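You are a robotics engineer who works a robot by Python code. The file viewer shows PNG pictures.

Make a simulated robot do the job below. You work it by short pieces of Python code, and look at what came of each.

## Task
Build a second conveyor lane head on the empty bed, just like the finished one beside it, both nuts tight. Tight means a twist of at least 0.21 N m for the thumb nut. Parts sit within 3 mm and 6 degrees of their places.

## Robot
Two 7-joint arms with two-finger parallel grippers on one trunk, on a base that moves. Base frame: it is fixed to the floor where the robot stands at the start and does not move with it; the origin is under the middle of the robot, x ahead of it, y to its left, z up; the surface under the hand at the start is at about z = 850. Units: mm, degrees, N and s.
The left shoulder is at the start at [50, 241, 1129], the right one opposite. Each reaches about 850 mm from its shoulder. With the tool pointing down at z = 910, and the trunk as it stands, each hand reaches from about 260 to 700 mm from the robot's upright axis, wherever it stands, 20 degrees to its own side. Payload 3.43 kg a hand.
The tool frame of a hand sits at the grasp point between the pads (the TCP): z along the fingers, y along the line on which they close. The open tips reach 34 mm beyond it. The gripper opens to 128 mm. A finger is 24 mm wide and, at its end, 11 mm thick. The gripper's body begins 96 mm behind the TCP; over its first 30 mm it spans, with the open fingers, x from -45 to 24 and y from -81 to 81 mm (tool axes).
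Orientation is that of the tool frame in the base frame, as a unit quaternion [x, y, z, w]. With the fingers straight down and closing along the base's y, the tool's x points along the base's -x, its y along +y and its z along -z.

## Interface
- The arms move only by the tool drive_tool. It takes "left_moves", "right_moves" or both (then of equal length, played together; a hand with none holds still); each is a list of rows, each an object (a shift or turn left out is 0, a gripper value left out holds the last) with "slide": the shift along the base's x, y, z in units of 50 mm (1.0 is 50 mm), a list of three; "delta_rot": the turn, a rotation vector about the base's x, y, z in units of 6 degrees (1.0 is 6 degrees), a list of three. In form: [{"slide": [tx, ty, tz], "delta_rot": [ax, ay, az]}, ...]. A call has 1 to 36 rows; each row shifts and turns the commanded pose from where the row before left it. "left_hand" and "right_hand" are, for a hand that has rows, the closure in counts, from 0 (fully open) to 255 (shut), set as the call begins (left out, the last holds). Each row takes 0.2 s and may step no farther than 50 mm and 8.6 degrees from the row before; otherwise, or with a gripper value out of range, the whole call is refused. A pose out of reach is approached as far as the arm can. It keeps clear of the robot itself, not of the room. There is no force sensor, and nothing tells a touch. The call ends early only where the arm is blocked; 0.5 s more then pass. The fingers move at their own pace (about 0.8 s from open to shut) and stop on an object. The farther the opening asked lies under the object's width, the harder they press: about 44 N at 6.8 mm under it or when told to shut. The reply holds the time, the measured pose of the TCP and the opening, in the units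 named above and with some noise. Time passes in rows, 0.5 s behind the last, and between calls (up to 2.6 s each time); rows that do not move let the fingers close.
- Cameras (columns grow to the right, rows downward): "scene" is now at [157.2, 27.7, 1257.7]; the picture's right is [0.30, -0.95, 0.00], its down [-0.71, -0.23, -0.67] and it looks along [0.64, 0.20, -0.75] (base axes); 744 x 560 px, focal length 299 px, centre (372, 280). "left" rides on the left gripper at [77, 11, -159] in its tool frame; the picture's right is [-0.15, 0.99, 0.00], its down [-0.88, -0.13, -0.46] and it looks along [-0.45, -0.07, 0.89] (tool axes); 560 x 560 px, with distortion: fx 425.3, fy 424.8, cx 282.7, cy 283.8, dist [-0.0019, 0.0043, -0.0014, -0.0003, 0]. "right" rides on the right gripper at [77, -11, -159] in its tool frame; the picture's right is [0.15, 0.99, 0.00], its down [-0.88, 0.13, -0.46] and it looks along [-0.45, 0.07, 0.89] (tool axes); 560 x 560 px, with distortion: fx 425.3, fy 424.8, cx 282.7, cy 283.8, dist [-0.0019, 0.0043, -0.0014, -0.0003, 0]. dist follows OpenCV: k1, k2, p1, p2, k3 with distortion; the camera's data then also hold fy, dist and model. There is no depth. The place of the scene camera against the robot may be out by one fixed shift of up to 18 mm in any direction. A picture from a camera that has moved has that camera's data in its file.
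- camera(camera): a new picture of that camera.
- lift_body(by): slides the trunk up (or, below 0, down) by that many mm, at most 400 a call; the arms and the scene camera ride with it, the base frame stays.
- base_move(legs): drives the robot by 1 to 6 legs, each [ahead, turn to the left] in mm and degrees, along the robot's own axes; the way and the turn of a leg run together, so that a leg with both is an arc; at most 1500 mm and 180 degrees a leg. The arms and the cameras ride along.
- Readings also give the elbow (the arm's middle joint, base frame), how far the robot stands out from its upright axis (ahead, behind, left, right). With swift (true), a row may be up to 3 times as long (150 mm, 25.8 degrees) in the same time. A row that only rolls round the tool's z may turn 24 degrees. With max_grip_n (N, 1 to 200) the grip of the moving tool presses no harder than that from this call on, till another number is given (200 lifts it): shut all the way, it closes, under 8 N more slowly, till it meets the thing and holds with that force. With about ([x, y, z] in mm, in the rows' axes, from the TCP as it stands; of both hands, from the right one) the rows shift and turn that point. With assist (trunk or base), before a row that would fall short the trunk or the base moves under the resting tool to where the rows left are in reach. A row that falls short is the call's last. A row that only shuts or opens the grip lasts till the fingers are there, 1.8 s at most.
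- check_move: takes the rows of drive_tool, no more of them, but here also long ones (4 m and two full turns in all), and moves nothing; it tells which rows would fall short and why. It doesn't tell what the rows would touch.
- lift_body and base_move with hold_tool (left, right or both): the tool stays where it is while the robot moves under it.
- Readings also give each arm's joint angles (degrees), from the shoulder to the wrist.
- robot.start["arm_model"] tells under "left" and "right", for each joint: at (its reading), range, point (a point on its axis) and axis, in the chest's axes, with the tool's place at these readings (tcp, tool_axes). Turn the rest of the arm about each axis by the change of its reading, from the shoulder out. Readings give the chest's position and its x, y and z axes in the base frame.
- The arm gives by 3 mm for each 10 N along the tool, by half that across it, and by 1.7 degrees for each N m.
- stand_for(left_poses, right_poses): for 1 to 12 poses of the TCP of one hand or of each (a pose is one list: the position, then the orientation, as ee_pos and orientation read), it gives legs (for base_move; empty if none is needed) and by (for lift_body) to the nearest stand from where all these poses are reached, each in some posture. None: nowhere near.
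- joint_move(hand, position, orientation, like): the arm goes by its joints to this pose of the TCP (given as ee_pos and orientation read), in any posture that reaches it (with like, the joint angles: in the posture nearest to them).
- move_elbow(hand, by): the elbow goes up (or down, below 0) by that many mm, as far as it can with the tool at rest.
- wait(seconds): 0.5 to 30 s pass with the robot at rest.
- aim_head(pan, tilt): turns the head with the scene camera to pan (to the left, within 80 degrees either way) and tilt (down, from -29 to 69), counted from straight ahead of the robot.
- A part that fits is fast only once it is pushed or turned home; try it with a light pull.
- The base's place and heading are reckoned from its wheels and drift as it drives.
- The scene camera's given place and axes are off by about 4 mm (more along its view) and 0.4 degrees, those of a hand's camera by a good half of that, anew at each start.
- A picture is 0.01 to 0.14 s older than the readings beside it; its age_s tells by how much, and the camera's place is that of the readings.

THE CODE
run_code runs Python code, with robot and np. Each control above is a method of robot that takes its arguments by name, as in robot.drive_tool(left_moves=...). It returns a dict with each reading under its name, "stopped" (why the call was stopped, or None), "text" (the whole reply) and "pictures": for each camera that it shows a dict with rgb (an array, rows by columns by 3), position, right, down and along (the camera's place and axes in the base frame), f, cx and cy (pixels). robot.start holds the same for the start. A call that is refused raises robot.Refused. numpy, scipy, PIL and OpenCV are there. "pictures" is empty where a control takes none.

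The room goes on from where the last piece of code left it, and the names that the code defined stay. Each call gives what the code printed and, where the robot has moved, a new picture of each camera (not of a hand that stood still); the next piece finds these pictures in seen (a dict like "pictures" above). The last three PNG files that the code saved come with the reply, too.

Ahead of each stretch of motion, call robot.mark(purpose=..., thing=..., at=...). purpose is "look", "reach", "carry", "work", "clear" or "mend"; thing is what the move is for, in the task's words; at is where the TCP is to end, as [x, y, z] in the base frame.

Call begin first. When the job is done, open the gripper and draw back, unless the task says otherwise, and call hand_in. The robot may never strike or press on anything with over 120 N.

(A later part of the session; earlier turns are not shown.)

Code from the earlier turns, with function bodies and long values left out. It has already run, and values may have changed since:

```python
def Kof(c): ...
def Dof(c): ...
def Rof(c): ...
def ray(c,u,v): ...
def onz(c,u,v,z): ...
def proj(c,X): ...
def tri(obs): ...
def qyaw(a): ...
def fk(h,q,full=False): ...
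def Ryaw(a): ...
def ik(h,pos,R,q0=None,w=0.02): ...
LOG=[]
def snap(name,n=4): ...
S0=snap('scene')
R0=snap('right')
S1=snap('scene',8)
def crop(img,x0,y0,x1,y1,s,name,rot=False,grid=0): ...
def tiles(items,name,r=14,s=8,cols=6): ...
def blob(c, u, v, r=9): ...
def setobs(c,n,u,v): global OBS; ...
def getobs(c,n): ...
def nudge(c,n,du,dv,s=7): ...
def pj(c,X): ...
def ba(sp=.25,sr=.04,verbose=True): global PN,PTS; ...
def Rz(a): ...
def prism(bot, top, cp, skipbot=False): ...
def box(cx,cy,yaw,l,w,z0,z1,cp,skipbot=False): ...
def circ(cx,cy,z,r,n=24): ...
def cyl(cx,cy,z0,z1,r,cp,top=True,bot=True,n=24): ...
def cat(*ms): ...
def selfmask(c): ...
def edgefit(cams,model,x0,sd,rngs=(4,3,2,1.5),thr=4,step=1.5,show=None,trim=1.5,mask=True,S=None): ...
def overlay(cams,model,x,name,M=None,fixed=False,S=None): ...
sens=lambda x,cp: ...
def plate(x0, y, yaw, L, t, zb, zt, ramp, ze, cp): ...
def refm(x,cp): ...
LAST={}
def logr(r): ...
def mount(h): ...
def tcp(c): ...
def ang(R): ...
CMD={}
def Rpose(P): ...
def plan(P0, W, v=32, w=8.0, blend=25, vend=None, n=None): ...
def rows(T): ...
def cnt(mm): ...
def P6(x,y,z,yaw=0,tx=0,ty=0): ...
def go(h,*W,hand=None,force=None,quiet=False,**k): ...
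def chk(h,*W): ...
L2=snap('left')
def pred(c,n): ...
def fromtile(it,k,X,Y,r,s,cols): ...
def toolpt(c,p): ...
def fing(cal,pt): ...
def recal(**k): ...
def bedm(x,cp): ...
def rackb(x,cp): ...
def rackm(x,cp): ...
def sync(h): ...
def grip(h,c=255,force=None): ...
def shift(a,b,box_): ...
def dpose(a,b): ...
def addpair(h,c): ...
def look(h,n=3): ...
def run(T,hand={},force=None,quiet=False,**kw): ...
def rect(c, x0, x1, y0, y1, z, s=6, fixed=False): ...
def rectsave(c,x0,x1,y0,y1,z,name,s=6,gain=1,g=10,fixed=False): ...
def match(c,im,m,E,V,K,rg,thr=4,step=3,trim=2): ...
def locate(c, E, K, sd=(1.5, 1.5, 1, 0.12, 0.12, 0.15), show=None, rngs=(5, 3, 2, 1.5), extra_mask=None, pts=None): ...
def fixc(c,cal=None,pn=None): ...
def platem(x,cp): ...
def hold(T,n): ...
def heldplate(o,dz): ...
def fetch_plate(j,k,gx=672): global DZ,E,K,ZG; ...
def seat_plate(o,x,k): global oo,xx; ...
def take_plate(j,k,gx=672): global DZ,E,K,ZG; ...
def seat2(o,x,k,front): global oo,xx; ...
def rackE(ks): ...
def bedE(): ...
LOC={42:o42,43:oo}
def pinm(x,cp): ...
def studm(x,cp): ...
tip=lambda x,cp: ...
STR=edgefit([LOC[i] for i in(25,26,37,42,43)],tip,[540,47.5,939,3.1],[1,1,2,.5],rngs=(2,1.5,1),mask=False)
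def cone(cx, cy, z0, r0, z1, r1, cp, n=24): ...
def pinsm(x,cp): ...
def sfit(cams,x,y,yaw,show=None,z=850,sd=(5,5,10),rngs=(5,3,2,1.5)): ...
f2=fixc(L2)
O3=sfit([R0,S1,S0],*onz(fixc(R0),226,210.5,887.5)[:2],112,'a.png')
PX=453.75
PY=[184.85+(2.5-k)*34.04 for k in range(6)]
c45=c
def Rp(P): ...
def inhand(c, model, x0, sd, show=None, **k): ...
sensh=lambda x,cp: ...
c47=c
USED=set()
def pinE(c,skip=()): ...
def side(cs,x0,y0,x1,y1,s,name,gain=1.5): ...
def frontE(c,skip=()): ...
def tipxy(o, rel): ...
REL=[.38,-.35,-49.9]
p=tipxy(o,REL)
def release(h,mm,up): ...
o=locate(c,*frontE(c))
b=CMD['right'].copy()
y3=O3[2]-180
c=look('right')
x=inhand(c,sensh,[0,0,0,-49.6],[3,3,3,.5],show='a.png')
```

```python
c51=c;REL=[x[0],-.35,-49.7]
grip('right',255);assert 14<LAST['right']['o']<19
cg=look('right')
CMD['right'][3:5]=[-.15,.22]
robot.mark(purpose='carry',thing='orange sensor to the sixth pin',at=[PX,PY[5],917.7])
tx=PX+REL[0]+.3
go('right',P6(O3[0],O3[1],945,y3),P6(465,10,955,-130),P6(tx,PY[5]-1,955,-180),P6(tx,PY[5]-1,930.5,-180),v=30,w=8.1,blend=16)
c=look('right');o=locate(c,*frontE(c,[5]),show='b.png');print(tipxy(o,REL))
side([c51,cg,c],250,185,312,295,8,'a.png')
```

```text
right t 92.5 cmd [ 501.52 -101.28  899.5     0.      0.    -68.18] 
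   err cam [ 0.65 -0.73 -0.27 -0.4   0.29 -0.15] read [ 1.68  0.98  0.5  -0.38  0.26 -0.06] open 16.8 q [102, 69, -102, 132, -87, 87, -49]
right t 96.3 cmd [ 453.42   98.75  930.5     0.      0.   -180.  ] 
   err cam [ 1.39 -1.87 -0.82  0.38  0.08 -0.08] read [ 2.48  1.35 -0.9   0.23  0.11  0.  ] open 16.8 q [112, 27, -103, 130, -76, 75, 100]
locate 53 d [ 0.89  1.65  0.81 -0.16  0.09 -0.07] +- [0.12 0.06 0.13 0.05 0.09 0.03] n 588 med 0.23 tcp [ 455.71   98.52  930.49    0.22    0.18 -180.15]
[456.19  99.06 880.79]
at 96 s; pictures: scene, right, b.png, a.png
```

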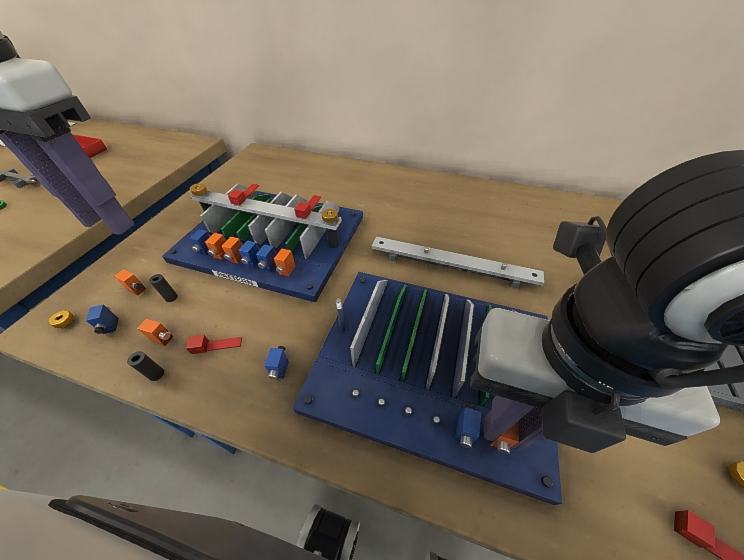

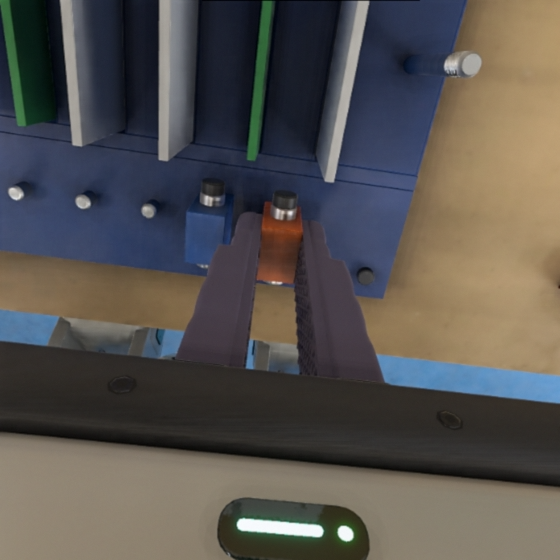

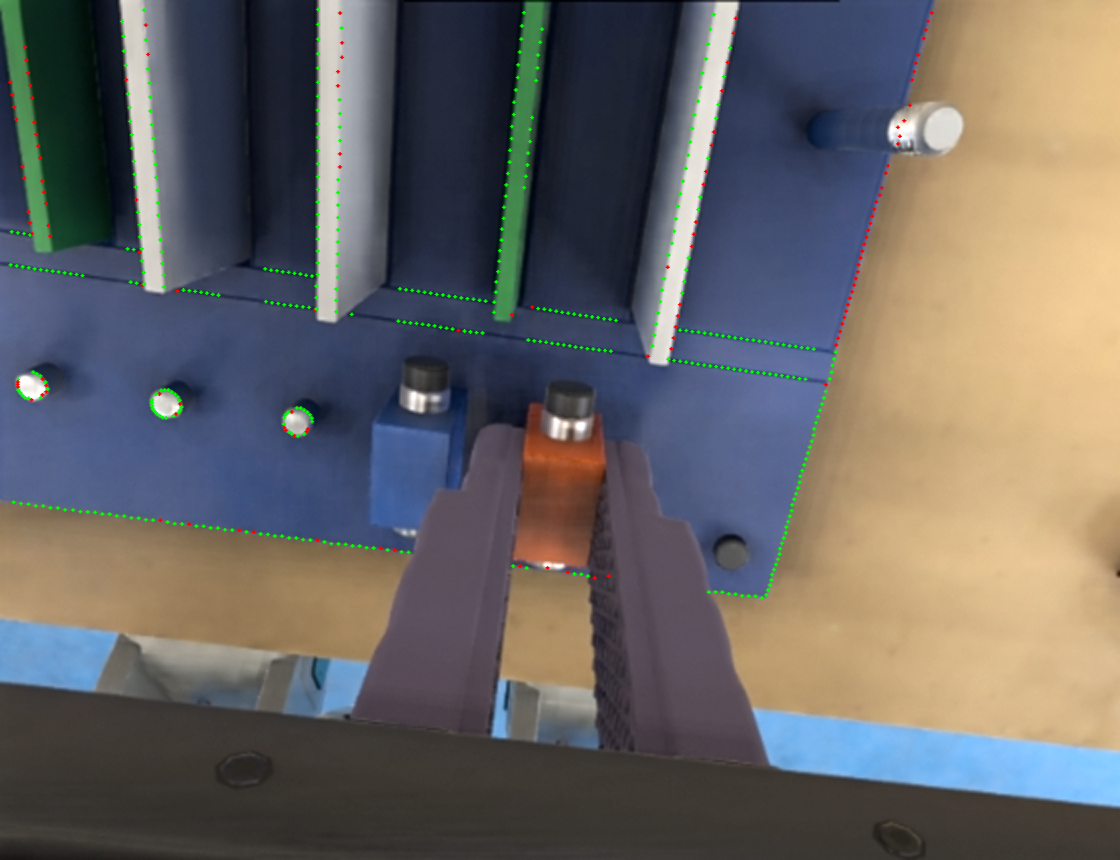

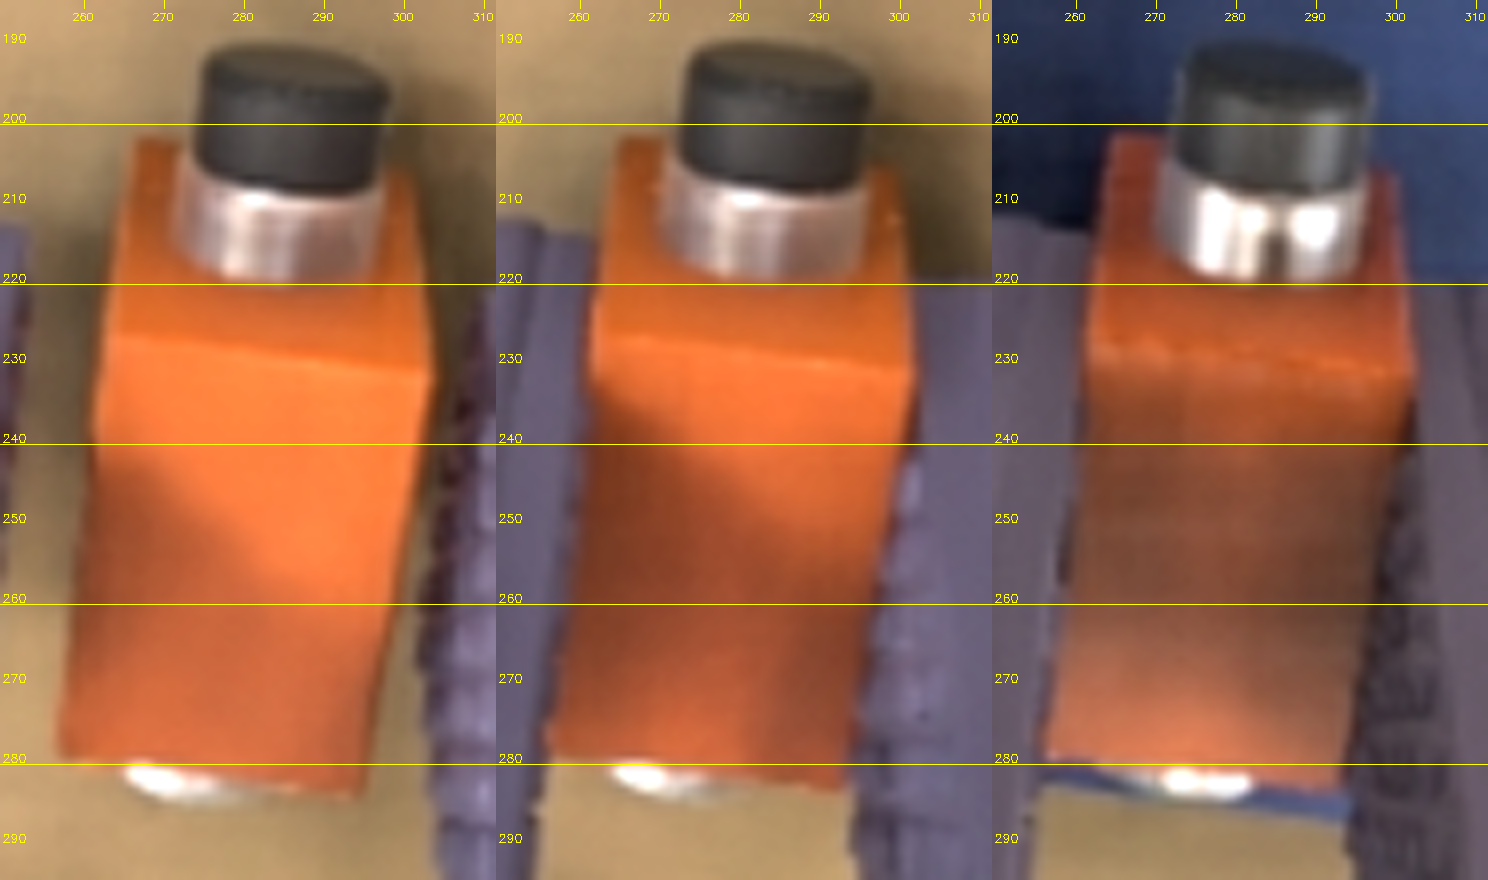

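```python
print(edgefit([o],lambda x,cp:box(x[0],x[1],x[2],25.8,17.8,x[3],x[3]+37.5,cp),[PX,PY[4],0,868],[3,3,3,.3])-[PX,PY[4],0,0])
def seat_sensor(h,o,k,off=(.15,.1)):
    p=tipxy(o,REL);d=np.array([PX+off[0]-p[0],PY[k]+off[1]-p[1],0,0,0,0]);print('corr',d);assert np.abs(d).max()<4
    b=CMD[h]+d;dz=868-p[2]
    T=np.r_[[CMD[h]],[b+[0,0,-.5,0,0,0]],plan(b+[0,0,-.5,0,0,0],[b+[0,0,dz-3.5,0,0,0]],v=5.5)[1:]]
    run({h:T})
    c=look(h);oo=locate(c,*frontE(c,[k]));print('base',tipxy(oo,REL)-[PX,PY[k],0]);side([LOG[o['id']],c],250,185,316,300,8,'a.png');return oo
oo=seat_sensor('right',o,5)
```

```text
[ -0.08  -0.08   0.58 867.9 ]
corr [-2.29  0.79  0.    0.    0.    0.  ]
right t 97.5 cmd [ 451.13   99.54  914.21    0.      0.   -180.  ] 
   err cam [ 2.41  0.01  2.91  0.1   0.22 -0.39] read [ 1.37  1.86  2.29  0.    0.23 -0.34] open 16.8 q [111, 26, -104, 130, -78, 74, 101]
locate 54 d [-0.11  0.14  0.3  -0.15  0.08  0.01] +- [0.1  0.05 0.11 0.05 0.08 0.03] n 539 med 0.20 tcp [ 453.43   99.69  917.42   -0.05    0.3  -180.38]
base [  0.06   0.24 867.72]
at 98 s; pictures: scene, right, a.png
```

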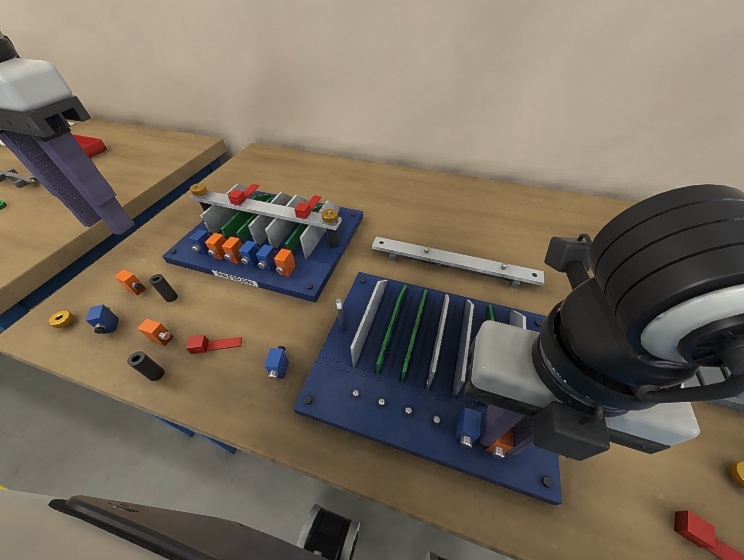

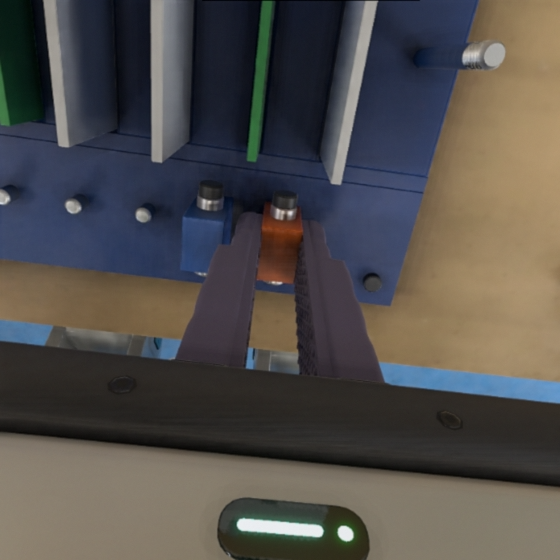

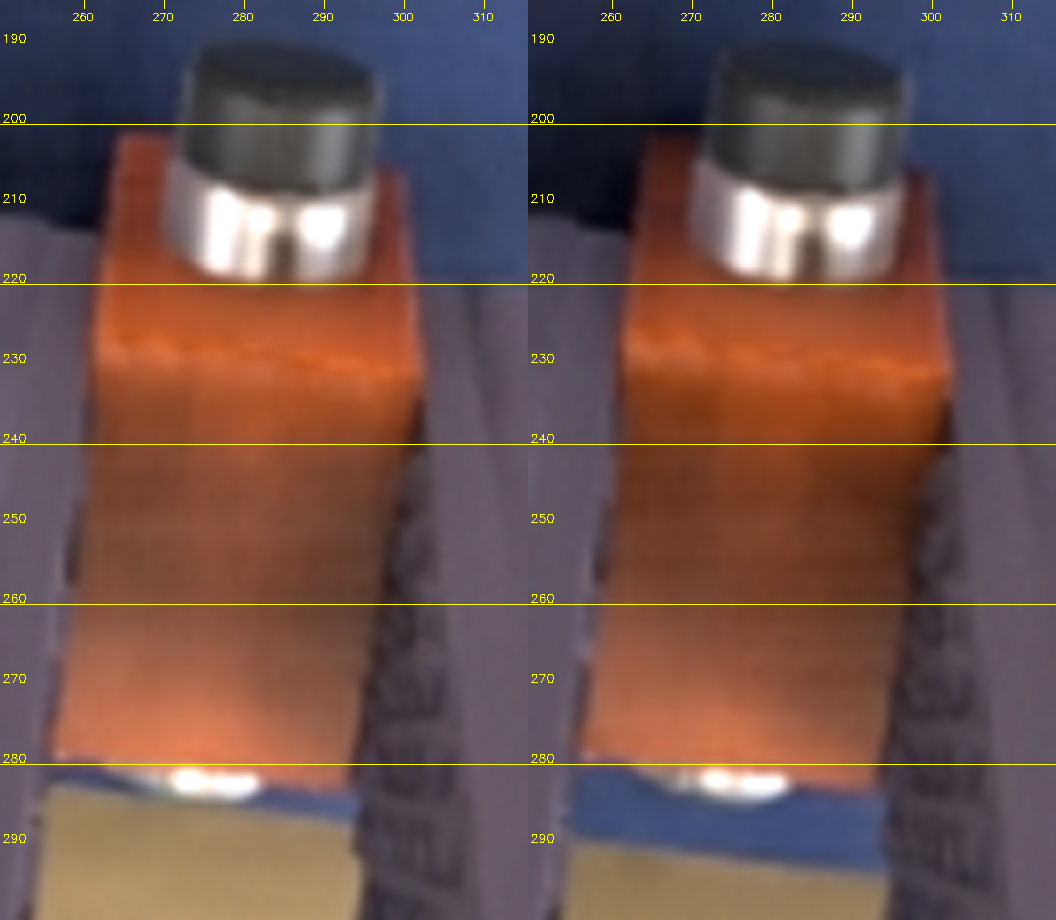

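```python
def flagm(x,cp,z=850):
    cx,cy,yaw,w,h,L,bw,bz,bt=x[:9]
    ce=np.array([cx,cy,0])+Rz(yaw)@[w/2+L/2,0,0]
    E,V=box(ce[0],ce[1],yaw,L,bw,z+bz,z+bz+bt,cp)
    V=[v and not(np.linalg.norm(((a+b)/2)[:2]-[cx,cy])<w*.7) for v,(a,b) in zip(V,E)]
    return cat(box(cx,cy,yaw,w,w,z,z+h,cp),(E,V))
print(onz(fixc(R0),236.5,139.5,868),onz(fixc(R0),181.5,109,853),onz(f2,123,112,868),onz(f2,74,156,853))
FL2=edgefit([c51,c45,R0,S1],flagm,[438,-98,-107,20,18,46,14,0,2],[4,4,5,2,4,4,2,5,1],rngs=(6,4,3,2,1.5),show='a.png');print(FL2)
FL1=edgefit([L2,LOC[4],S1],flagm,[459,521,-47,*FL2[3:]],[4,4,5]+[.3]*6,rngs=(6,4,3,2,1.5),show='b.png');print(FL1)
```

```text
[435.03 -98.07 868.  ] [ 416.71 -154.77  853.  ] [455.01 521.83 868.  ] [481.54 467.56 853.  ]
[ 436.11  -98.3  -108.57   20.55   17.85   50.28   15.58   -0.85    2.51]
[456.09 519.98 -48.72  20.42  17.67  50.09  15.4   -0.77   2.52]
at 98 s; pictures: a.png, b.png
```

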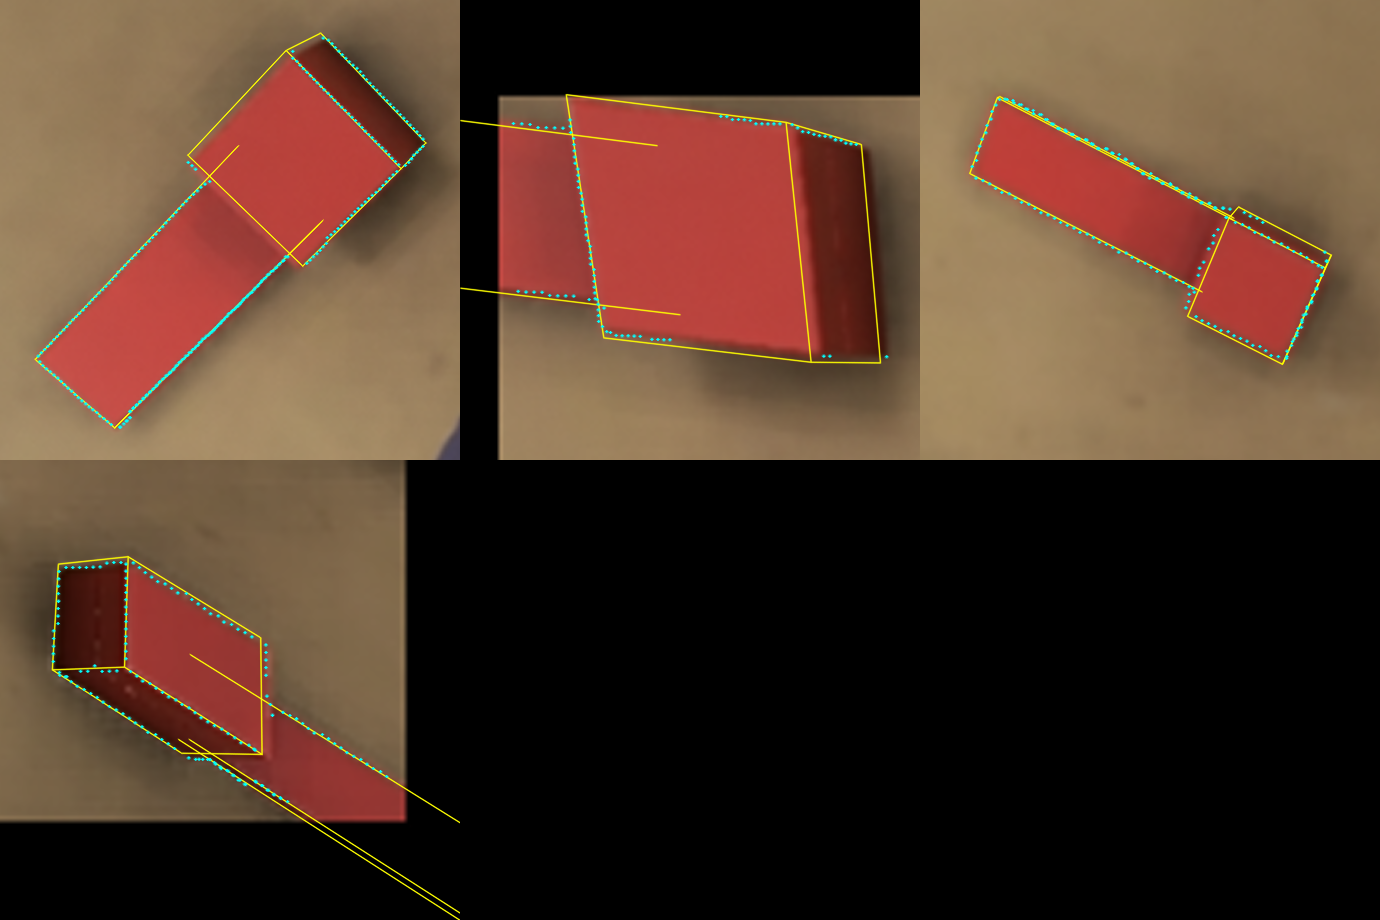

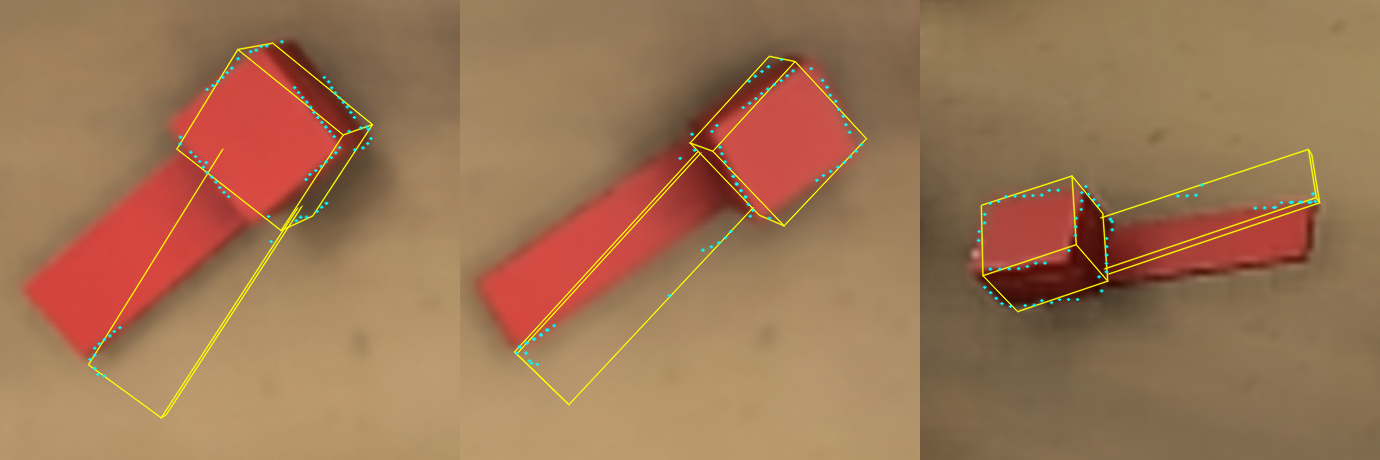

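```python
FD=[20,18,50.3,15.6,0,2]
FL1=edgefit([L2,LOC[4],S1],flagm,[455,521.5,-64,*FD],[4,4,5]+[.3]*6,rngs=(4,3,2,1.5));print(FL1)
spm=lambda x,cp:cat(cyl(x[0],x[1],x[5],x[2],x[3],cp),circ(x[0],x[1],x[2],x[4]))
SP1=edgefit([L2,LOC[4],S1],spm,[518.3,628.7,899.6,10,5,850],[2,2,2,1,1,.3],show='a.png');print(SP1)
SP2=edgefit([L2,LOC[4],S1],spm,[401,549,899.6,10,5,850],[2,2,2,1,1,.3]);print(SP2)
NR=edgefit([R0,S0,c45,c51],spm,[505.3,-171.3,864.5,15,5,850],[2,2,2,1,1,.3],show='b.png');print(NR)
NL=edgefit([L2,S0,S1],spm,[426.6,754.7,864.5,15,5,850],[2,2,2,1,1,.3]);print(NL)
chk('left',P6(518,629,906),P6(518,629,1010),P6(540,322,1010),P6(540,322,922),P6(540,322,1000),P6(461,388,950,13.6),P6(461,388,900,13.6),P6(461,388,960,13.6),P6(PX,PY[1],960),P6(PX,PY[1],915),P6(PX,PY[1],960),P6(449,584,950,90),P6(449,584,900,90),P6(449,584,960,90),P6(515,700,950,-98),P6(515,700,900,-98),P6(443,680,950,-143),P6(443,680,900,-143),P6(426,755,890,0))
```

```text
[454.8  520.15 -63.6   19.84  17.54  50.76  15.45   0.29   2.21]
[518.75 628.79 899.07   9.83   4.54 850.17]
[401.22 549.08 899.24   9.92   4.98 850.1 ]
[ 505.57 -171.03  863.56   14.02    4.44  849.71]
[426.43 754.7  863.71  13.61   5.03 850.03]
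every row is in reach
at 98 s; pictures: scene, a.png, b.png
```

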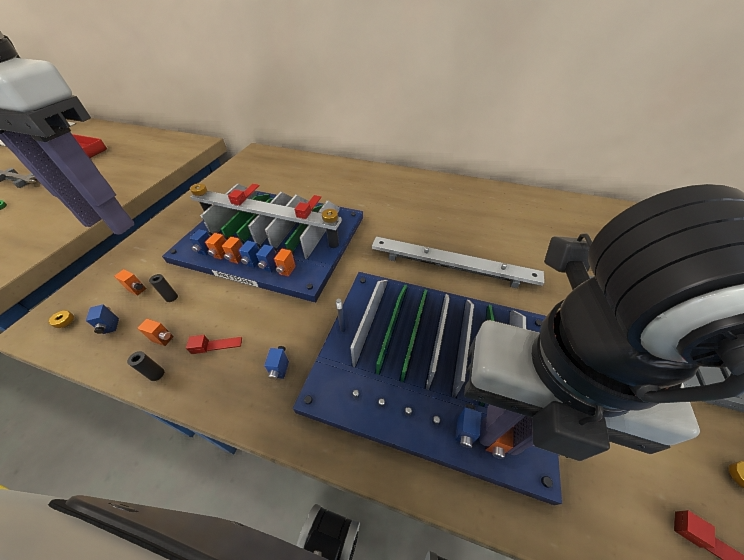

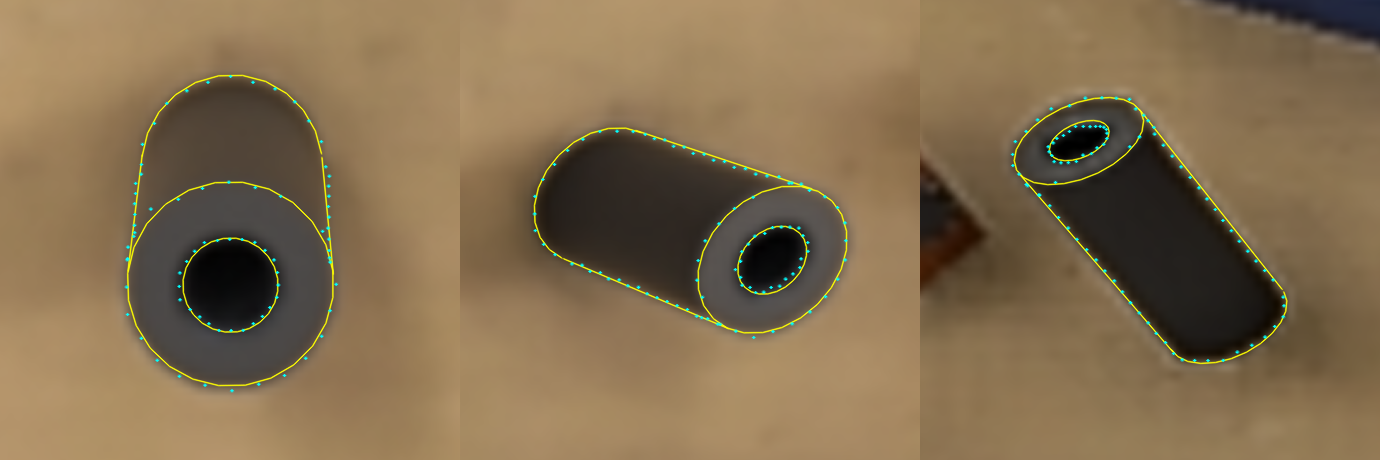

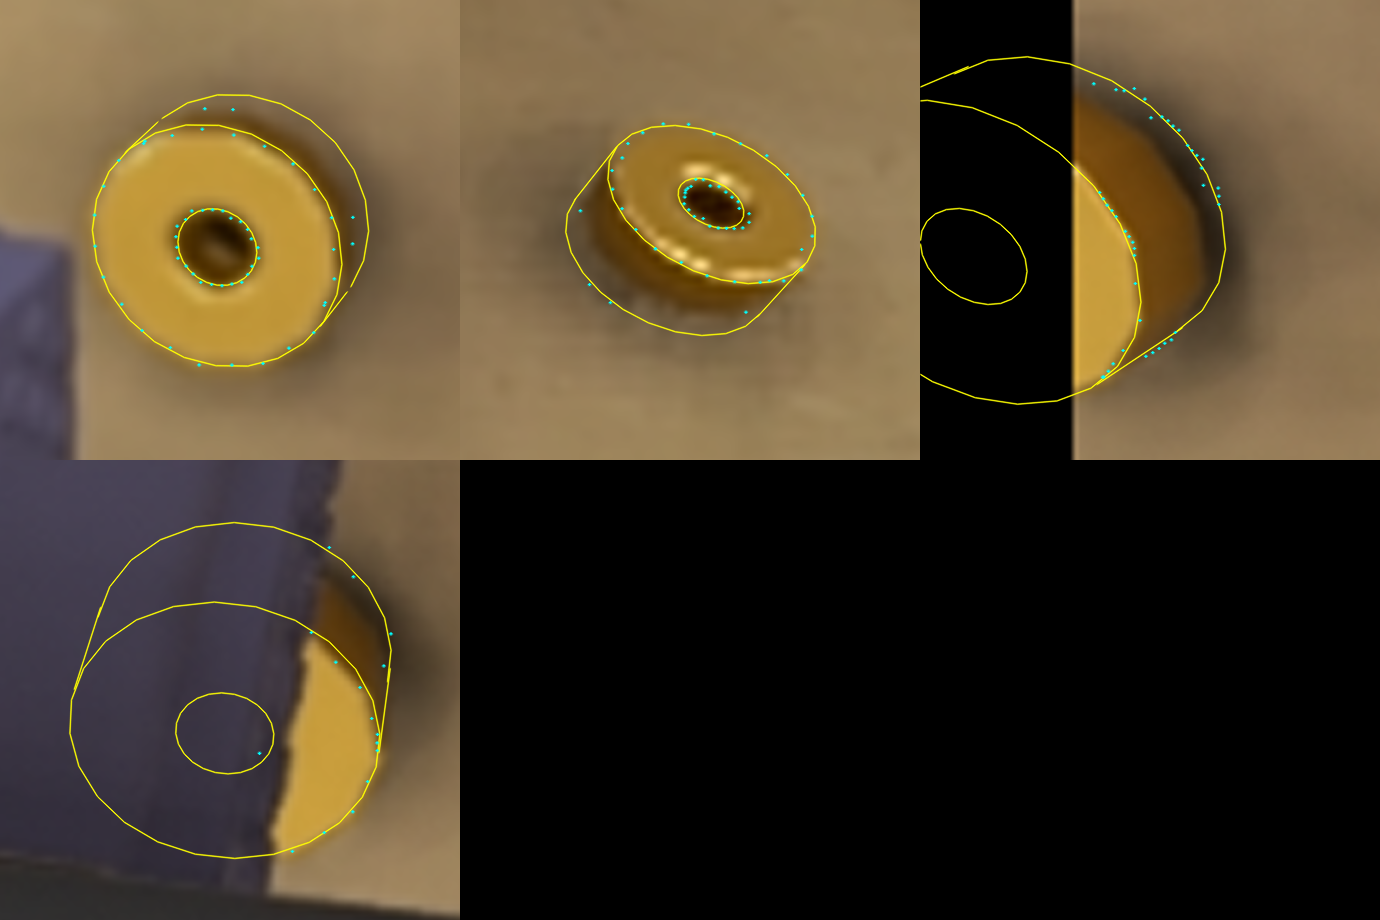

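```python
robot.mark(purpose='clear',thing='orange sensor on the sixth pin',at=[453.5,99.7,962])
release('right',22.5,2.5);USED.add(5)
c=look('right');o=locate(c,*frontE(c));CMD['right'][:3]=o['tcp'][:3];CMD['right'][3:5]=[.1,.1]
b=CMD['right'].copy();b[2]=968
CMD['left']=P6(518,630.7,1040.8,0,-.1,-.08)
robot.mark(purpose='reach',thing='first spacer',at=[518.7,628.8,906])
TR=plan(CMD['right'],[b,P6(465,-20,985,-110),P6(505,-171,1000,0)],v=30,w=8.3,blend=16)
TL=plan(CMD['left'],[P6(518.7,628.8,960),P6(518.7,628.8,906)],v=16)
print(len(TR),len(TL))
run({'right':TR,'left':TL},{'left':cnt(31)})
c=look('left');cR=look('right')
sph=lambda x,cp:cat(cyl(x[0],x[1],x[2],x[2]+49.3,9.9,cp),circ(x[0],x[1],x[2]+49.3,4.6))
x=inhand(c,sph,[0,0,-56],[3,3,.7],show='a.png');print(x)
```

```text
right t 98.3 cmd [ 451.13   99.54  916.71    0.      0.   -180.  ] 
   err cam [ 1.05 -0.05 -0.16  0.07  0.25 -0.39] read [ 1.67 -0.04 -0.71  0.    0.34 -0.34] open 22.7 q [111, 26, -104, 130, -78, 74, 101]
locate 55 d [ 1.14  0.01 -0.2  -0.13  0.05  0.01] +- [0.09 0.05 0.11 0.05 0.08 0.03] n 540 med 0.21 tcp [ 453.32   99.49  916.35   -0.06    0.3  -180.38]
26 11
left t 103.6 cmd [518.7 628.8 906.    0.    0.    0. ] 
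   err cam [ 0.57  0.77 -0.8  -0.13  0.06 -0.07] read [ 2.4   1.4  -0.8  -0.11 -0.11  0.11] open 30.9 q [126, 91, -124, 112, 91, -92, 21]
right t 103.6 cmd [ 505. -171. 1000.    0.    0.    0.] 
   err cam [-1.71 -0.4   0.46  0.49 -0.02 -0.3 ] read [-1.   -0.2   0.5   0.57 -0.   -0.46] open 22.7 q [103, 79, -82, 124, -76, 105, -132]
[ -0.41  -0.01 -56.16]
at 104 s; pictures: scene, right, left, a.png
```

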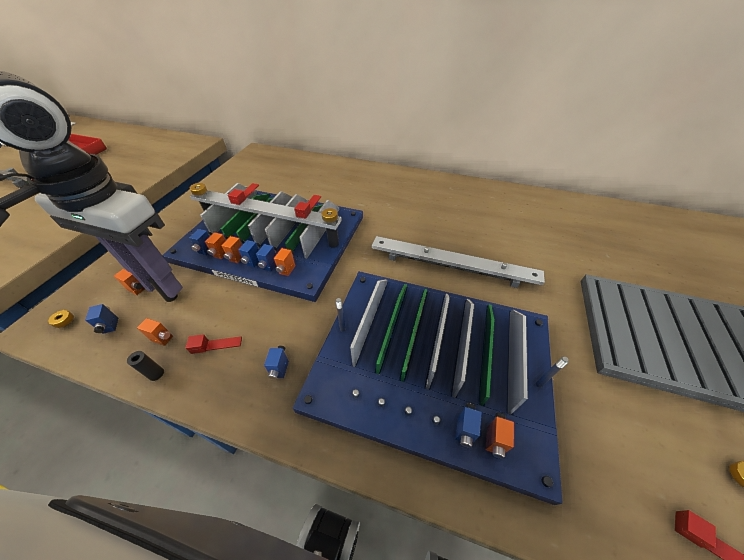

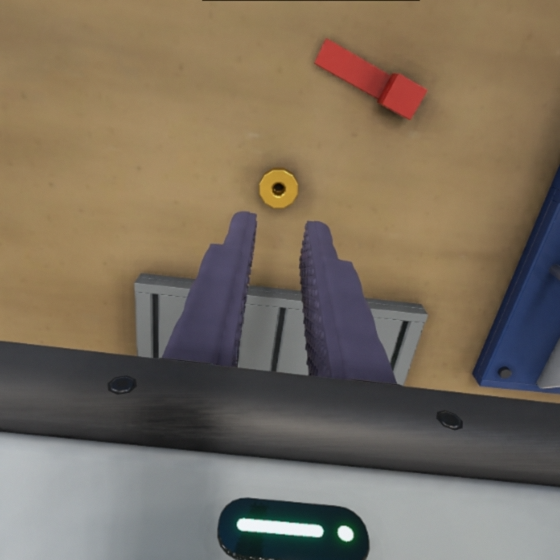

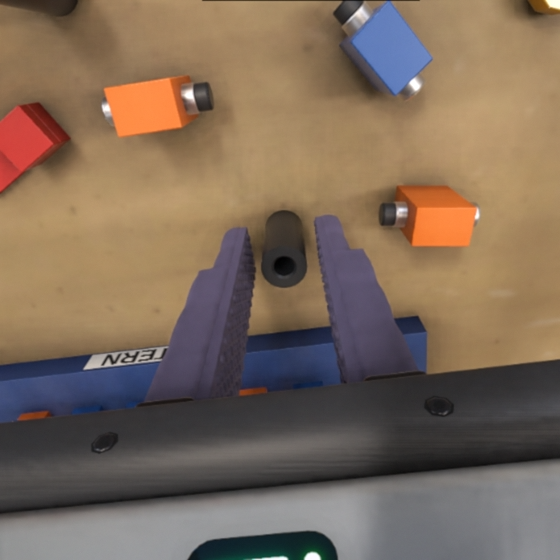

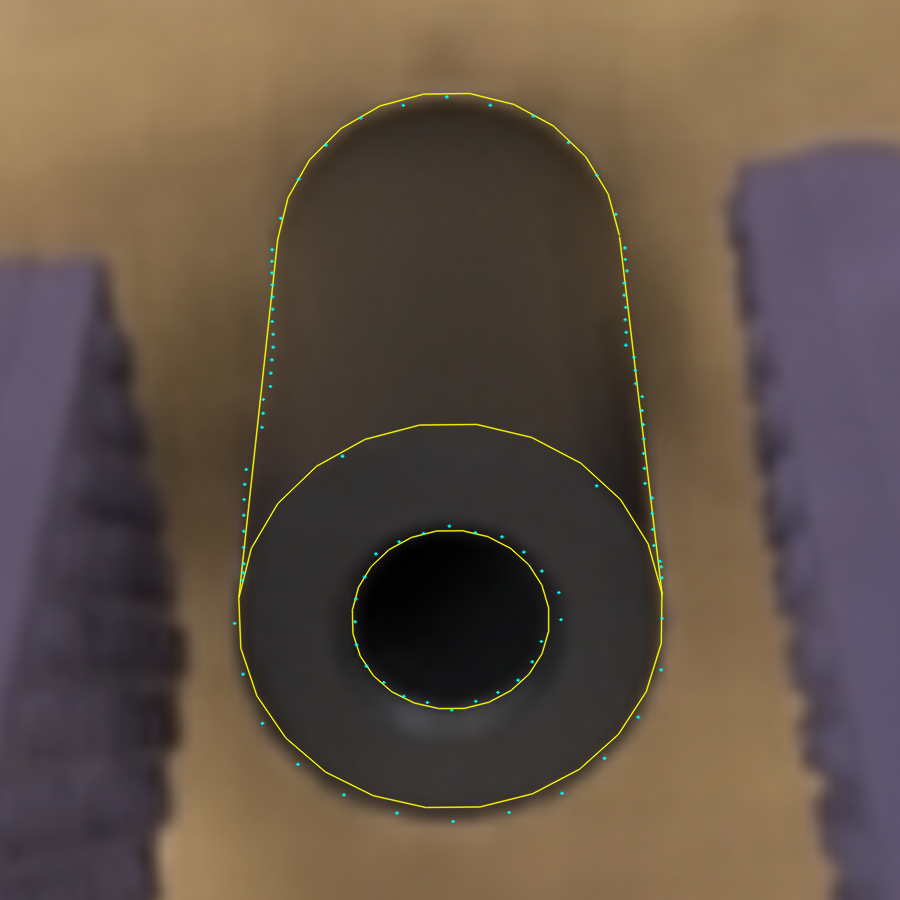

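```python
c56=c
sph=lambda x,cp:cat(cyl(x[0],x[1],x[2],x[2]+50,9.95,cp),circ(x[0],x[1],x[2]+50,4.6))
x=inhand(c,sph,[0,0,-56],[3,3,.7]);print(x)
chk('left',P6(518,629,1015),P6(540,47.5,1015),P6(540,47.5,921))
grip('left',255);assert 16<LAST['left']['o']<21
cg=look('left');xg=inhand(cg,sph,x,[1,1,.1],mask=False,rngs=(2,1.5,1));print(xg)
CMD['left'][:3]+=[.8,.7,-.5]
robot.mark(purpose='carry',thing='spacer to the right stud',at=[540,47.5,922])
go('left',P6(519,629,1005),P6(530,400,1022),P6(540.3,47.5,1022),P6(540.3,47.5,999.5),v=38,blend=22)
c=look('left')
def studE(c,which):
    E=[]
    for s in which:
        E+=[np.array(e) for e in circ(s[0],s[1],938.8,3.05)[0]]
    return E
def allE(c,skip=(),studs=()):
    E,K=frontE(c,skip);S=studE(c,studs);return np.array(list(E)+S),K+[0]*len(S)
o=locate(c,*allE(c),show='b.png');print(tipxy(o,xg))
side([c56,cg,c],250,185,316,300,8,'a.png')
```

```text
[ -0.29  -0.05 -56.21]
every row is in reach
left t 104.4 cmd [518.7 628.8 906.    0.    0.    0. ] 
   err cam [ 0.59  0.79 -0.81 -0.12  0.06 -0.08] read [ 2.4   1.3  -0.8  -0.11 -0.11  0.  ] open 18.2 q [126, 91, -124, 112, 91, -92, 21]
[ -0.34  -0.25 -56.22]
left t 108.9 cmd [540.3  47.5 999.5   0.    0.    0. ] 
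   err cam [ 0.22  2.07 -1.95 -0.12 -0.25 -0.01] read [ 1.7   2.1  -0.2  -0.11 -0.23  0.11] open 18.2 q [120, -9, -103, 79, 122, -80, 82]
locate 59 d [ 1.2  -1.2  -0.87 -0.03  0.04  0.02] +- [0.19 0.14 0.16 0.07 0.07 0.04] n 729 med 0.23 tcp [541.72  48.37 996.67  -0.15  -0.22   0.01]
[541.59  47.98 940.45]
at 109 s; pictures: scene, left, b.png, a.png
```

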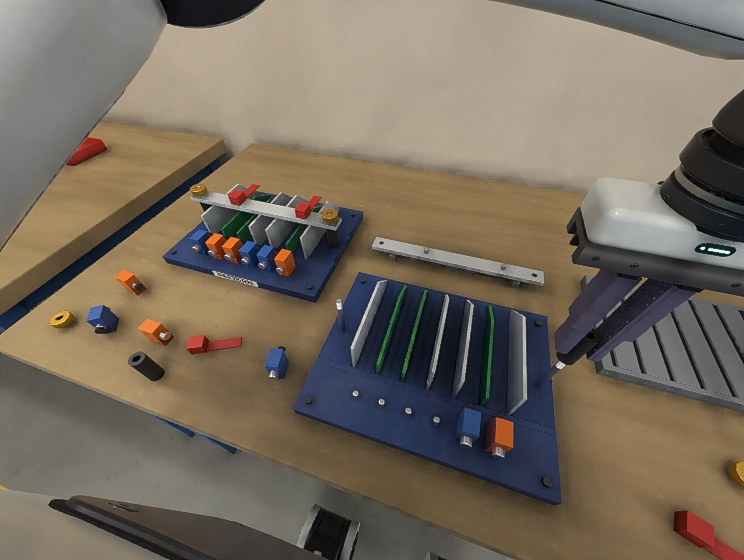

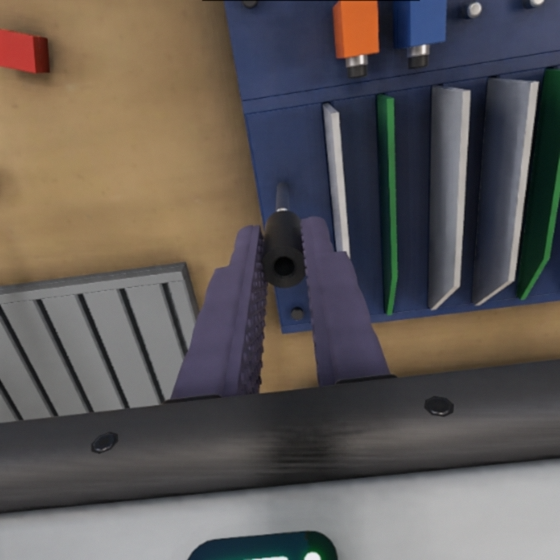

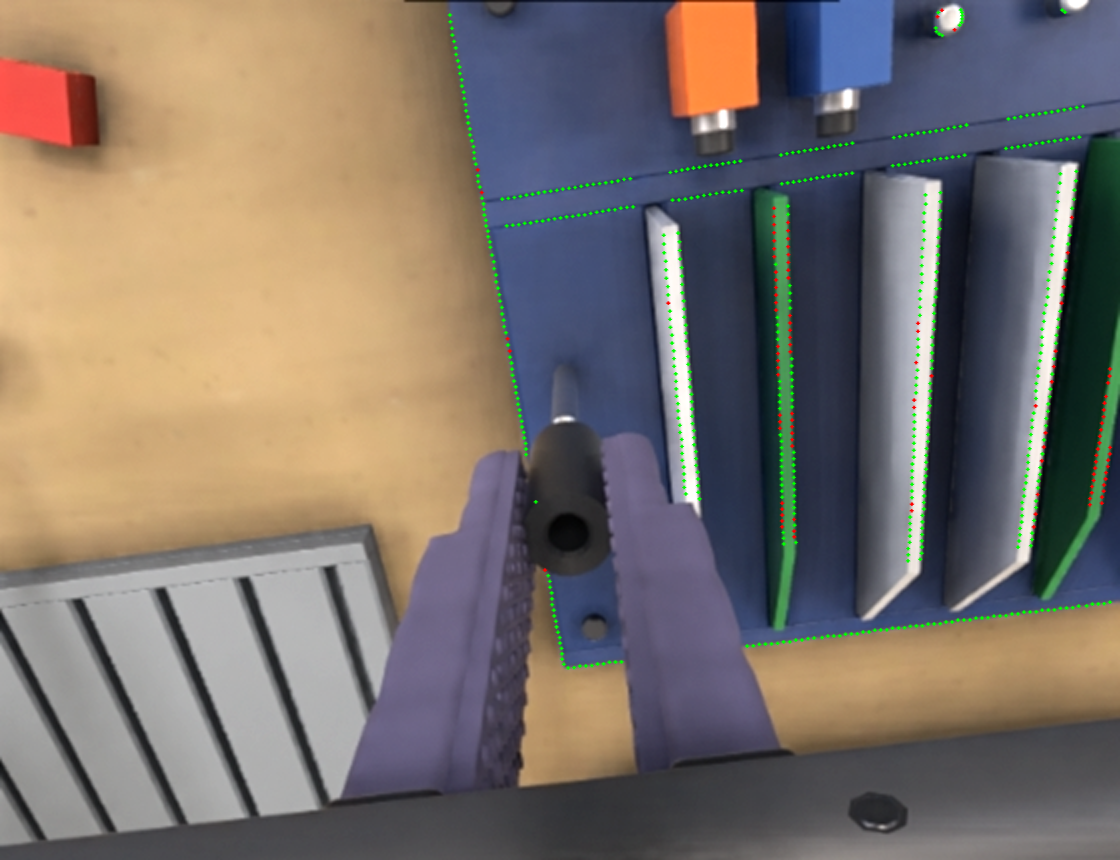

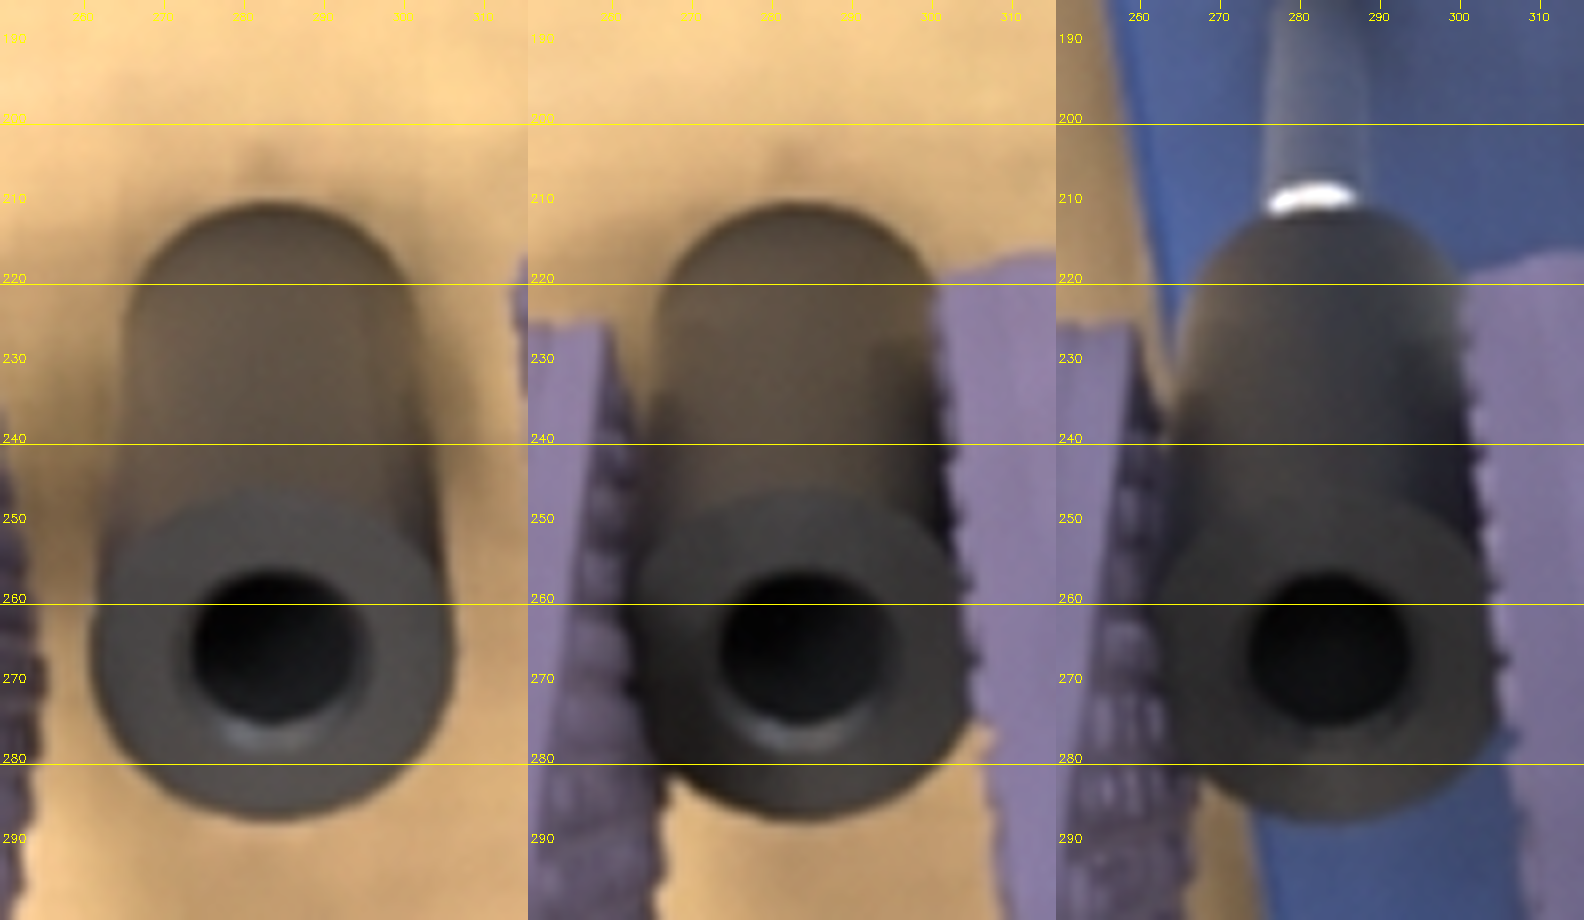

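```python
REL=xg.copy()
def thread_spacer(o,st):
    p=tipxy(o,REL);d=np.array([st[0]-p[0],st[1]-p[1],0,-o['tcp'][3]*.7,-o['tcp'][4]*.7,0])
    d[0]+=np.radians(d[4])*56;d[1]-=np.radians(d[3])*56;print('corr',d);assert np.abs(d).max()<4
    b=CMD['left']+d;dz=932-p[2]
    T=np.r_[[CMD['left']],[b],plan(b,[b+[0,0,dz,0,0,0]],v=5)[1:]];run({'left':T})
    c=look('left');o=locate(c,*allE(c));p=tipxy(o,REL);print('base',p-[st[0],st[1],0]);assert p[2]<934.5
    dz=866-p[2];b=CMD['left']+[.6*(st[0]-p[0]),.6*(st[1]-p[1]),0,0,0,0]
    go('left',b+[0,0,dz-1.5,0,0,0],v=14)
    c=look('left');o2=locate(c,*allE(c));p=tipxy(o2,REL);print('base',p-[st[0],st[1],0]);side([LOG[o['id']],c],250,185,316,300,8,'a.png');return o2
oo=thread_spacer(o,STR)
```

```text
corr [-1.49 -0.55  0.    0.11  0.15  0.  ]
left t 110.1 cmd [538.81  46.95 991.05   0.11   0.15   0.  ] 
   err cam [ 1.65  1.74 -1.88  0.2  -0.17  0.02] read [ 0.39  0.75 -1.15  0.12 -0.15  0.23] open 18.2 q [119, -10, -104, 80, 122, -79, 83]
locate 60 d [-0.94 -1.09 -0.44 -0.05 -0.01  0.04] +- [0.17 0.13 0.16 0.07 0.07 0.03] n 722 med 0.21 tcp [539.52  47.6  988.73   0.25  -0.03   0.07]
base [ -0.74   0.07 932.51]
left t 111.8 cmd [539.25  46.9  923.04   0.11   0.15   0.  ] 
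   err cam [ 0.16  1.04  0.79  0.14  0.17 -0.04] read [1.05 0.7  0.46 0.12 0.19 0.  ] open 18.3 q [113, -11, -109, 82, 118, -72, 84]
locate 61 d [ 0.71 -0.87 -0.91 -0.06  0.05  0.04] +- [0.11 0.07 0.13 0.07 0.1  0.03] n 516 med 0.24 tcp [540.12  47.07 922.91   0.19   0.38  -0.  ]
base [ -0.54  -0.51 866.7 ]
at 112 s; pictures: scene, left, a.png
```

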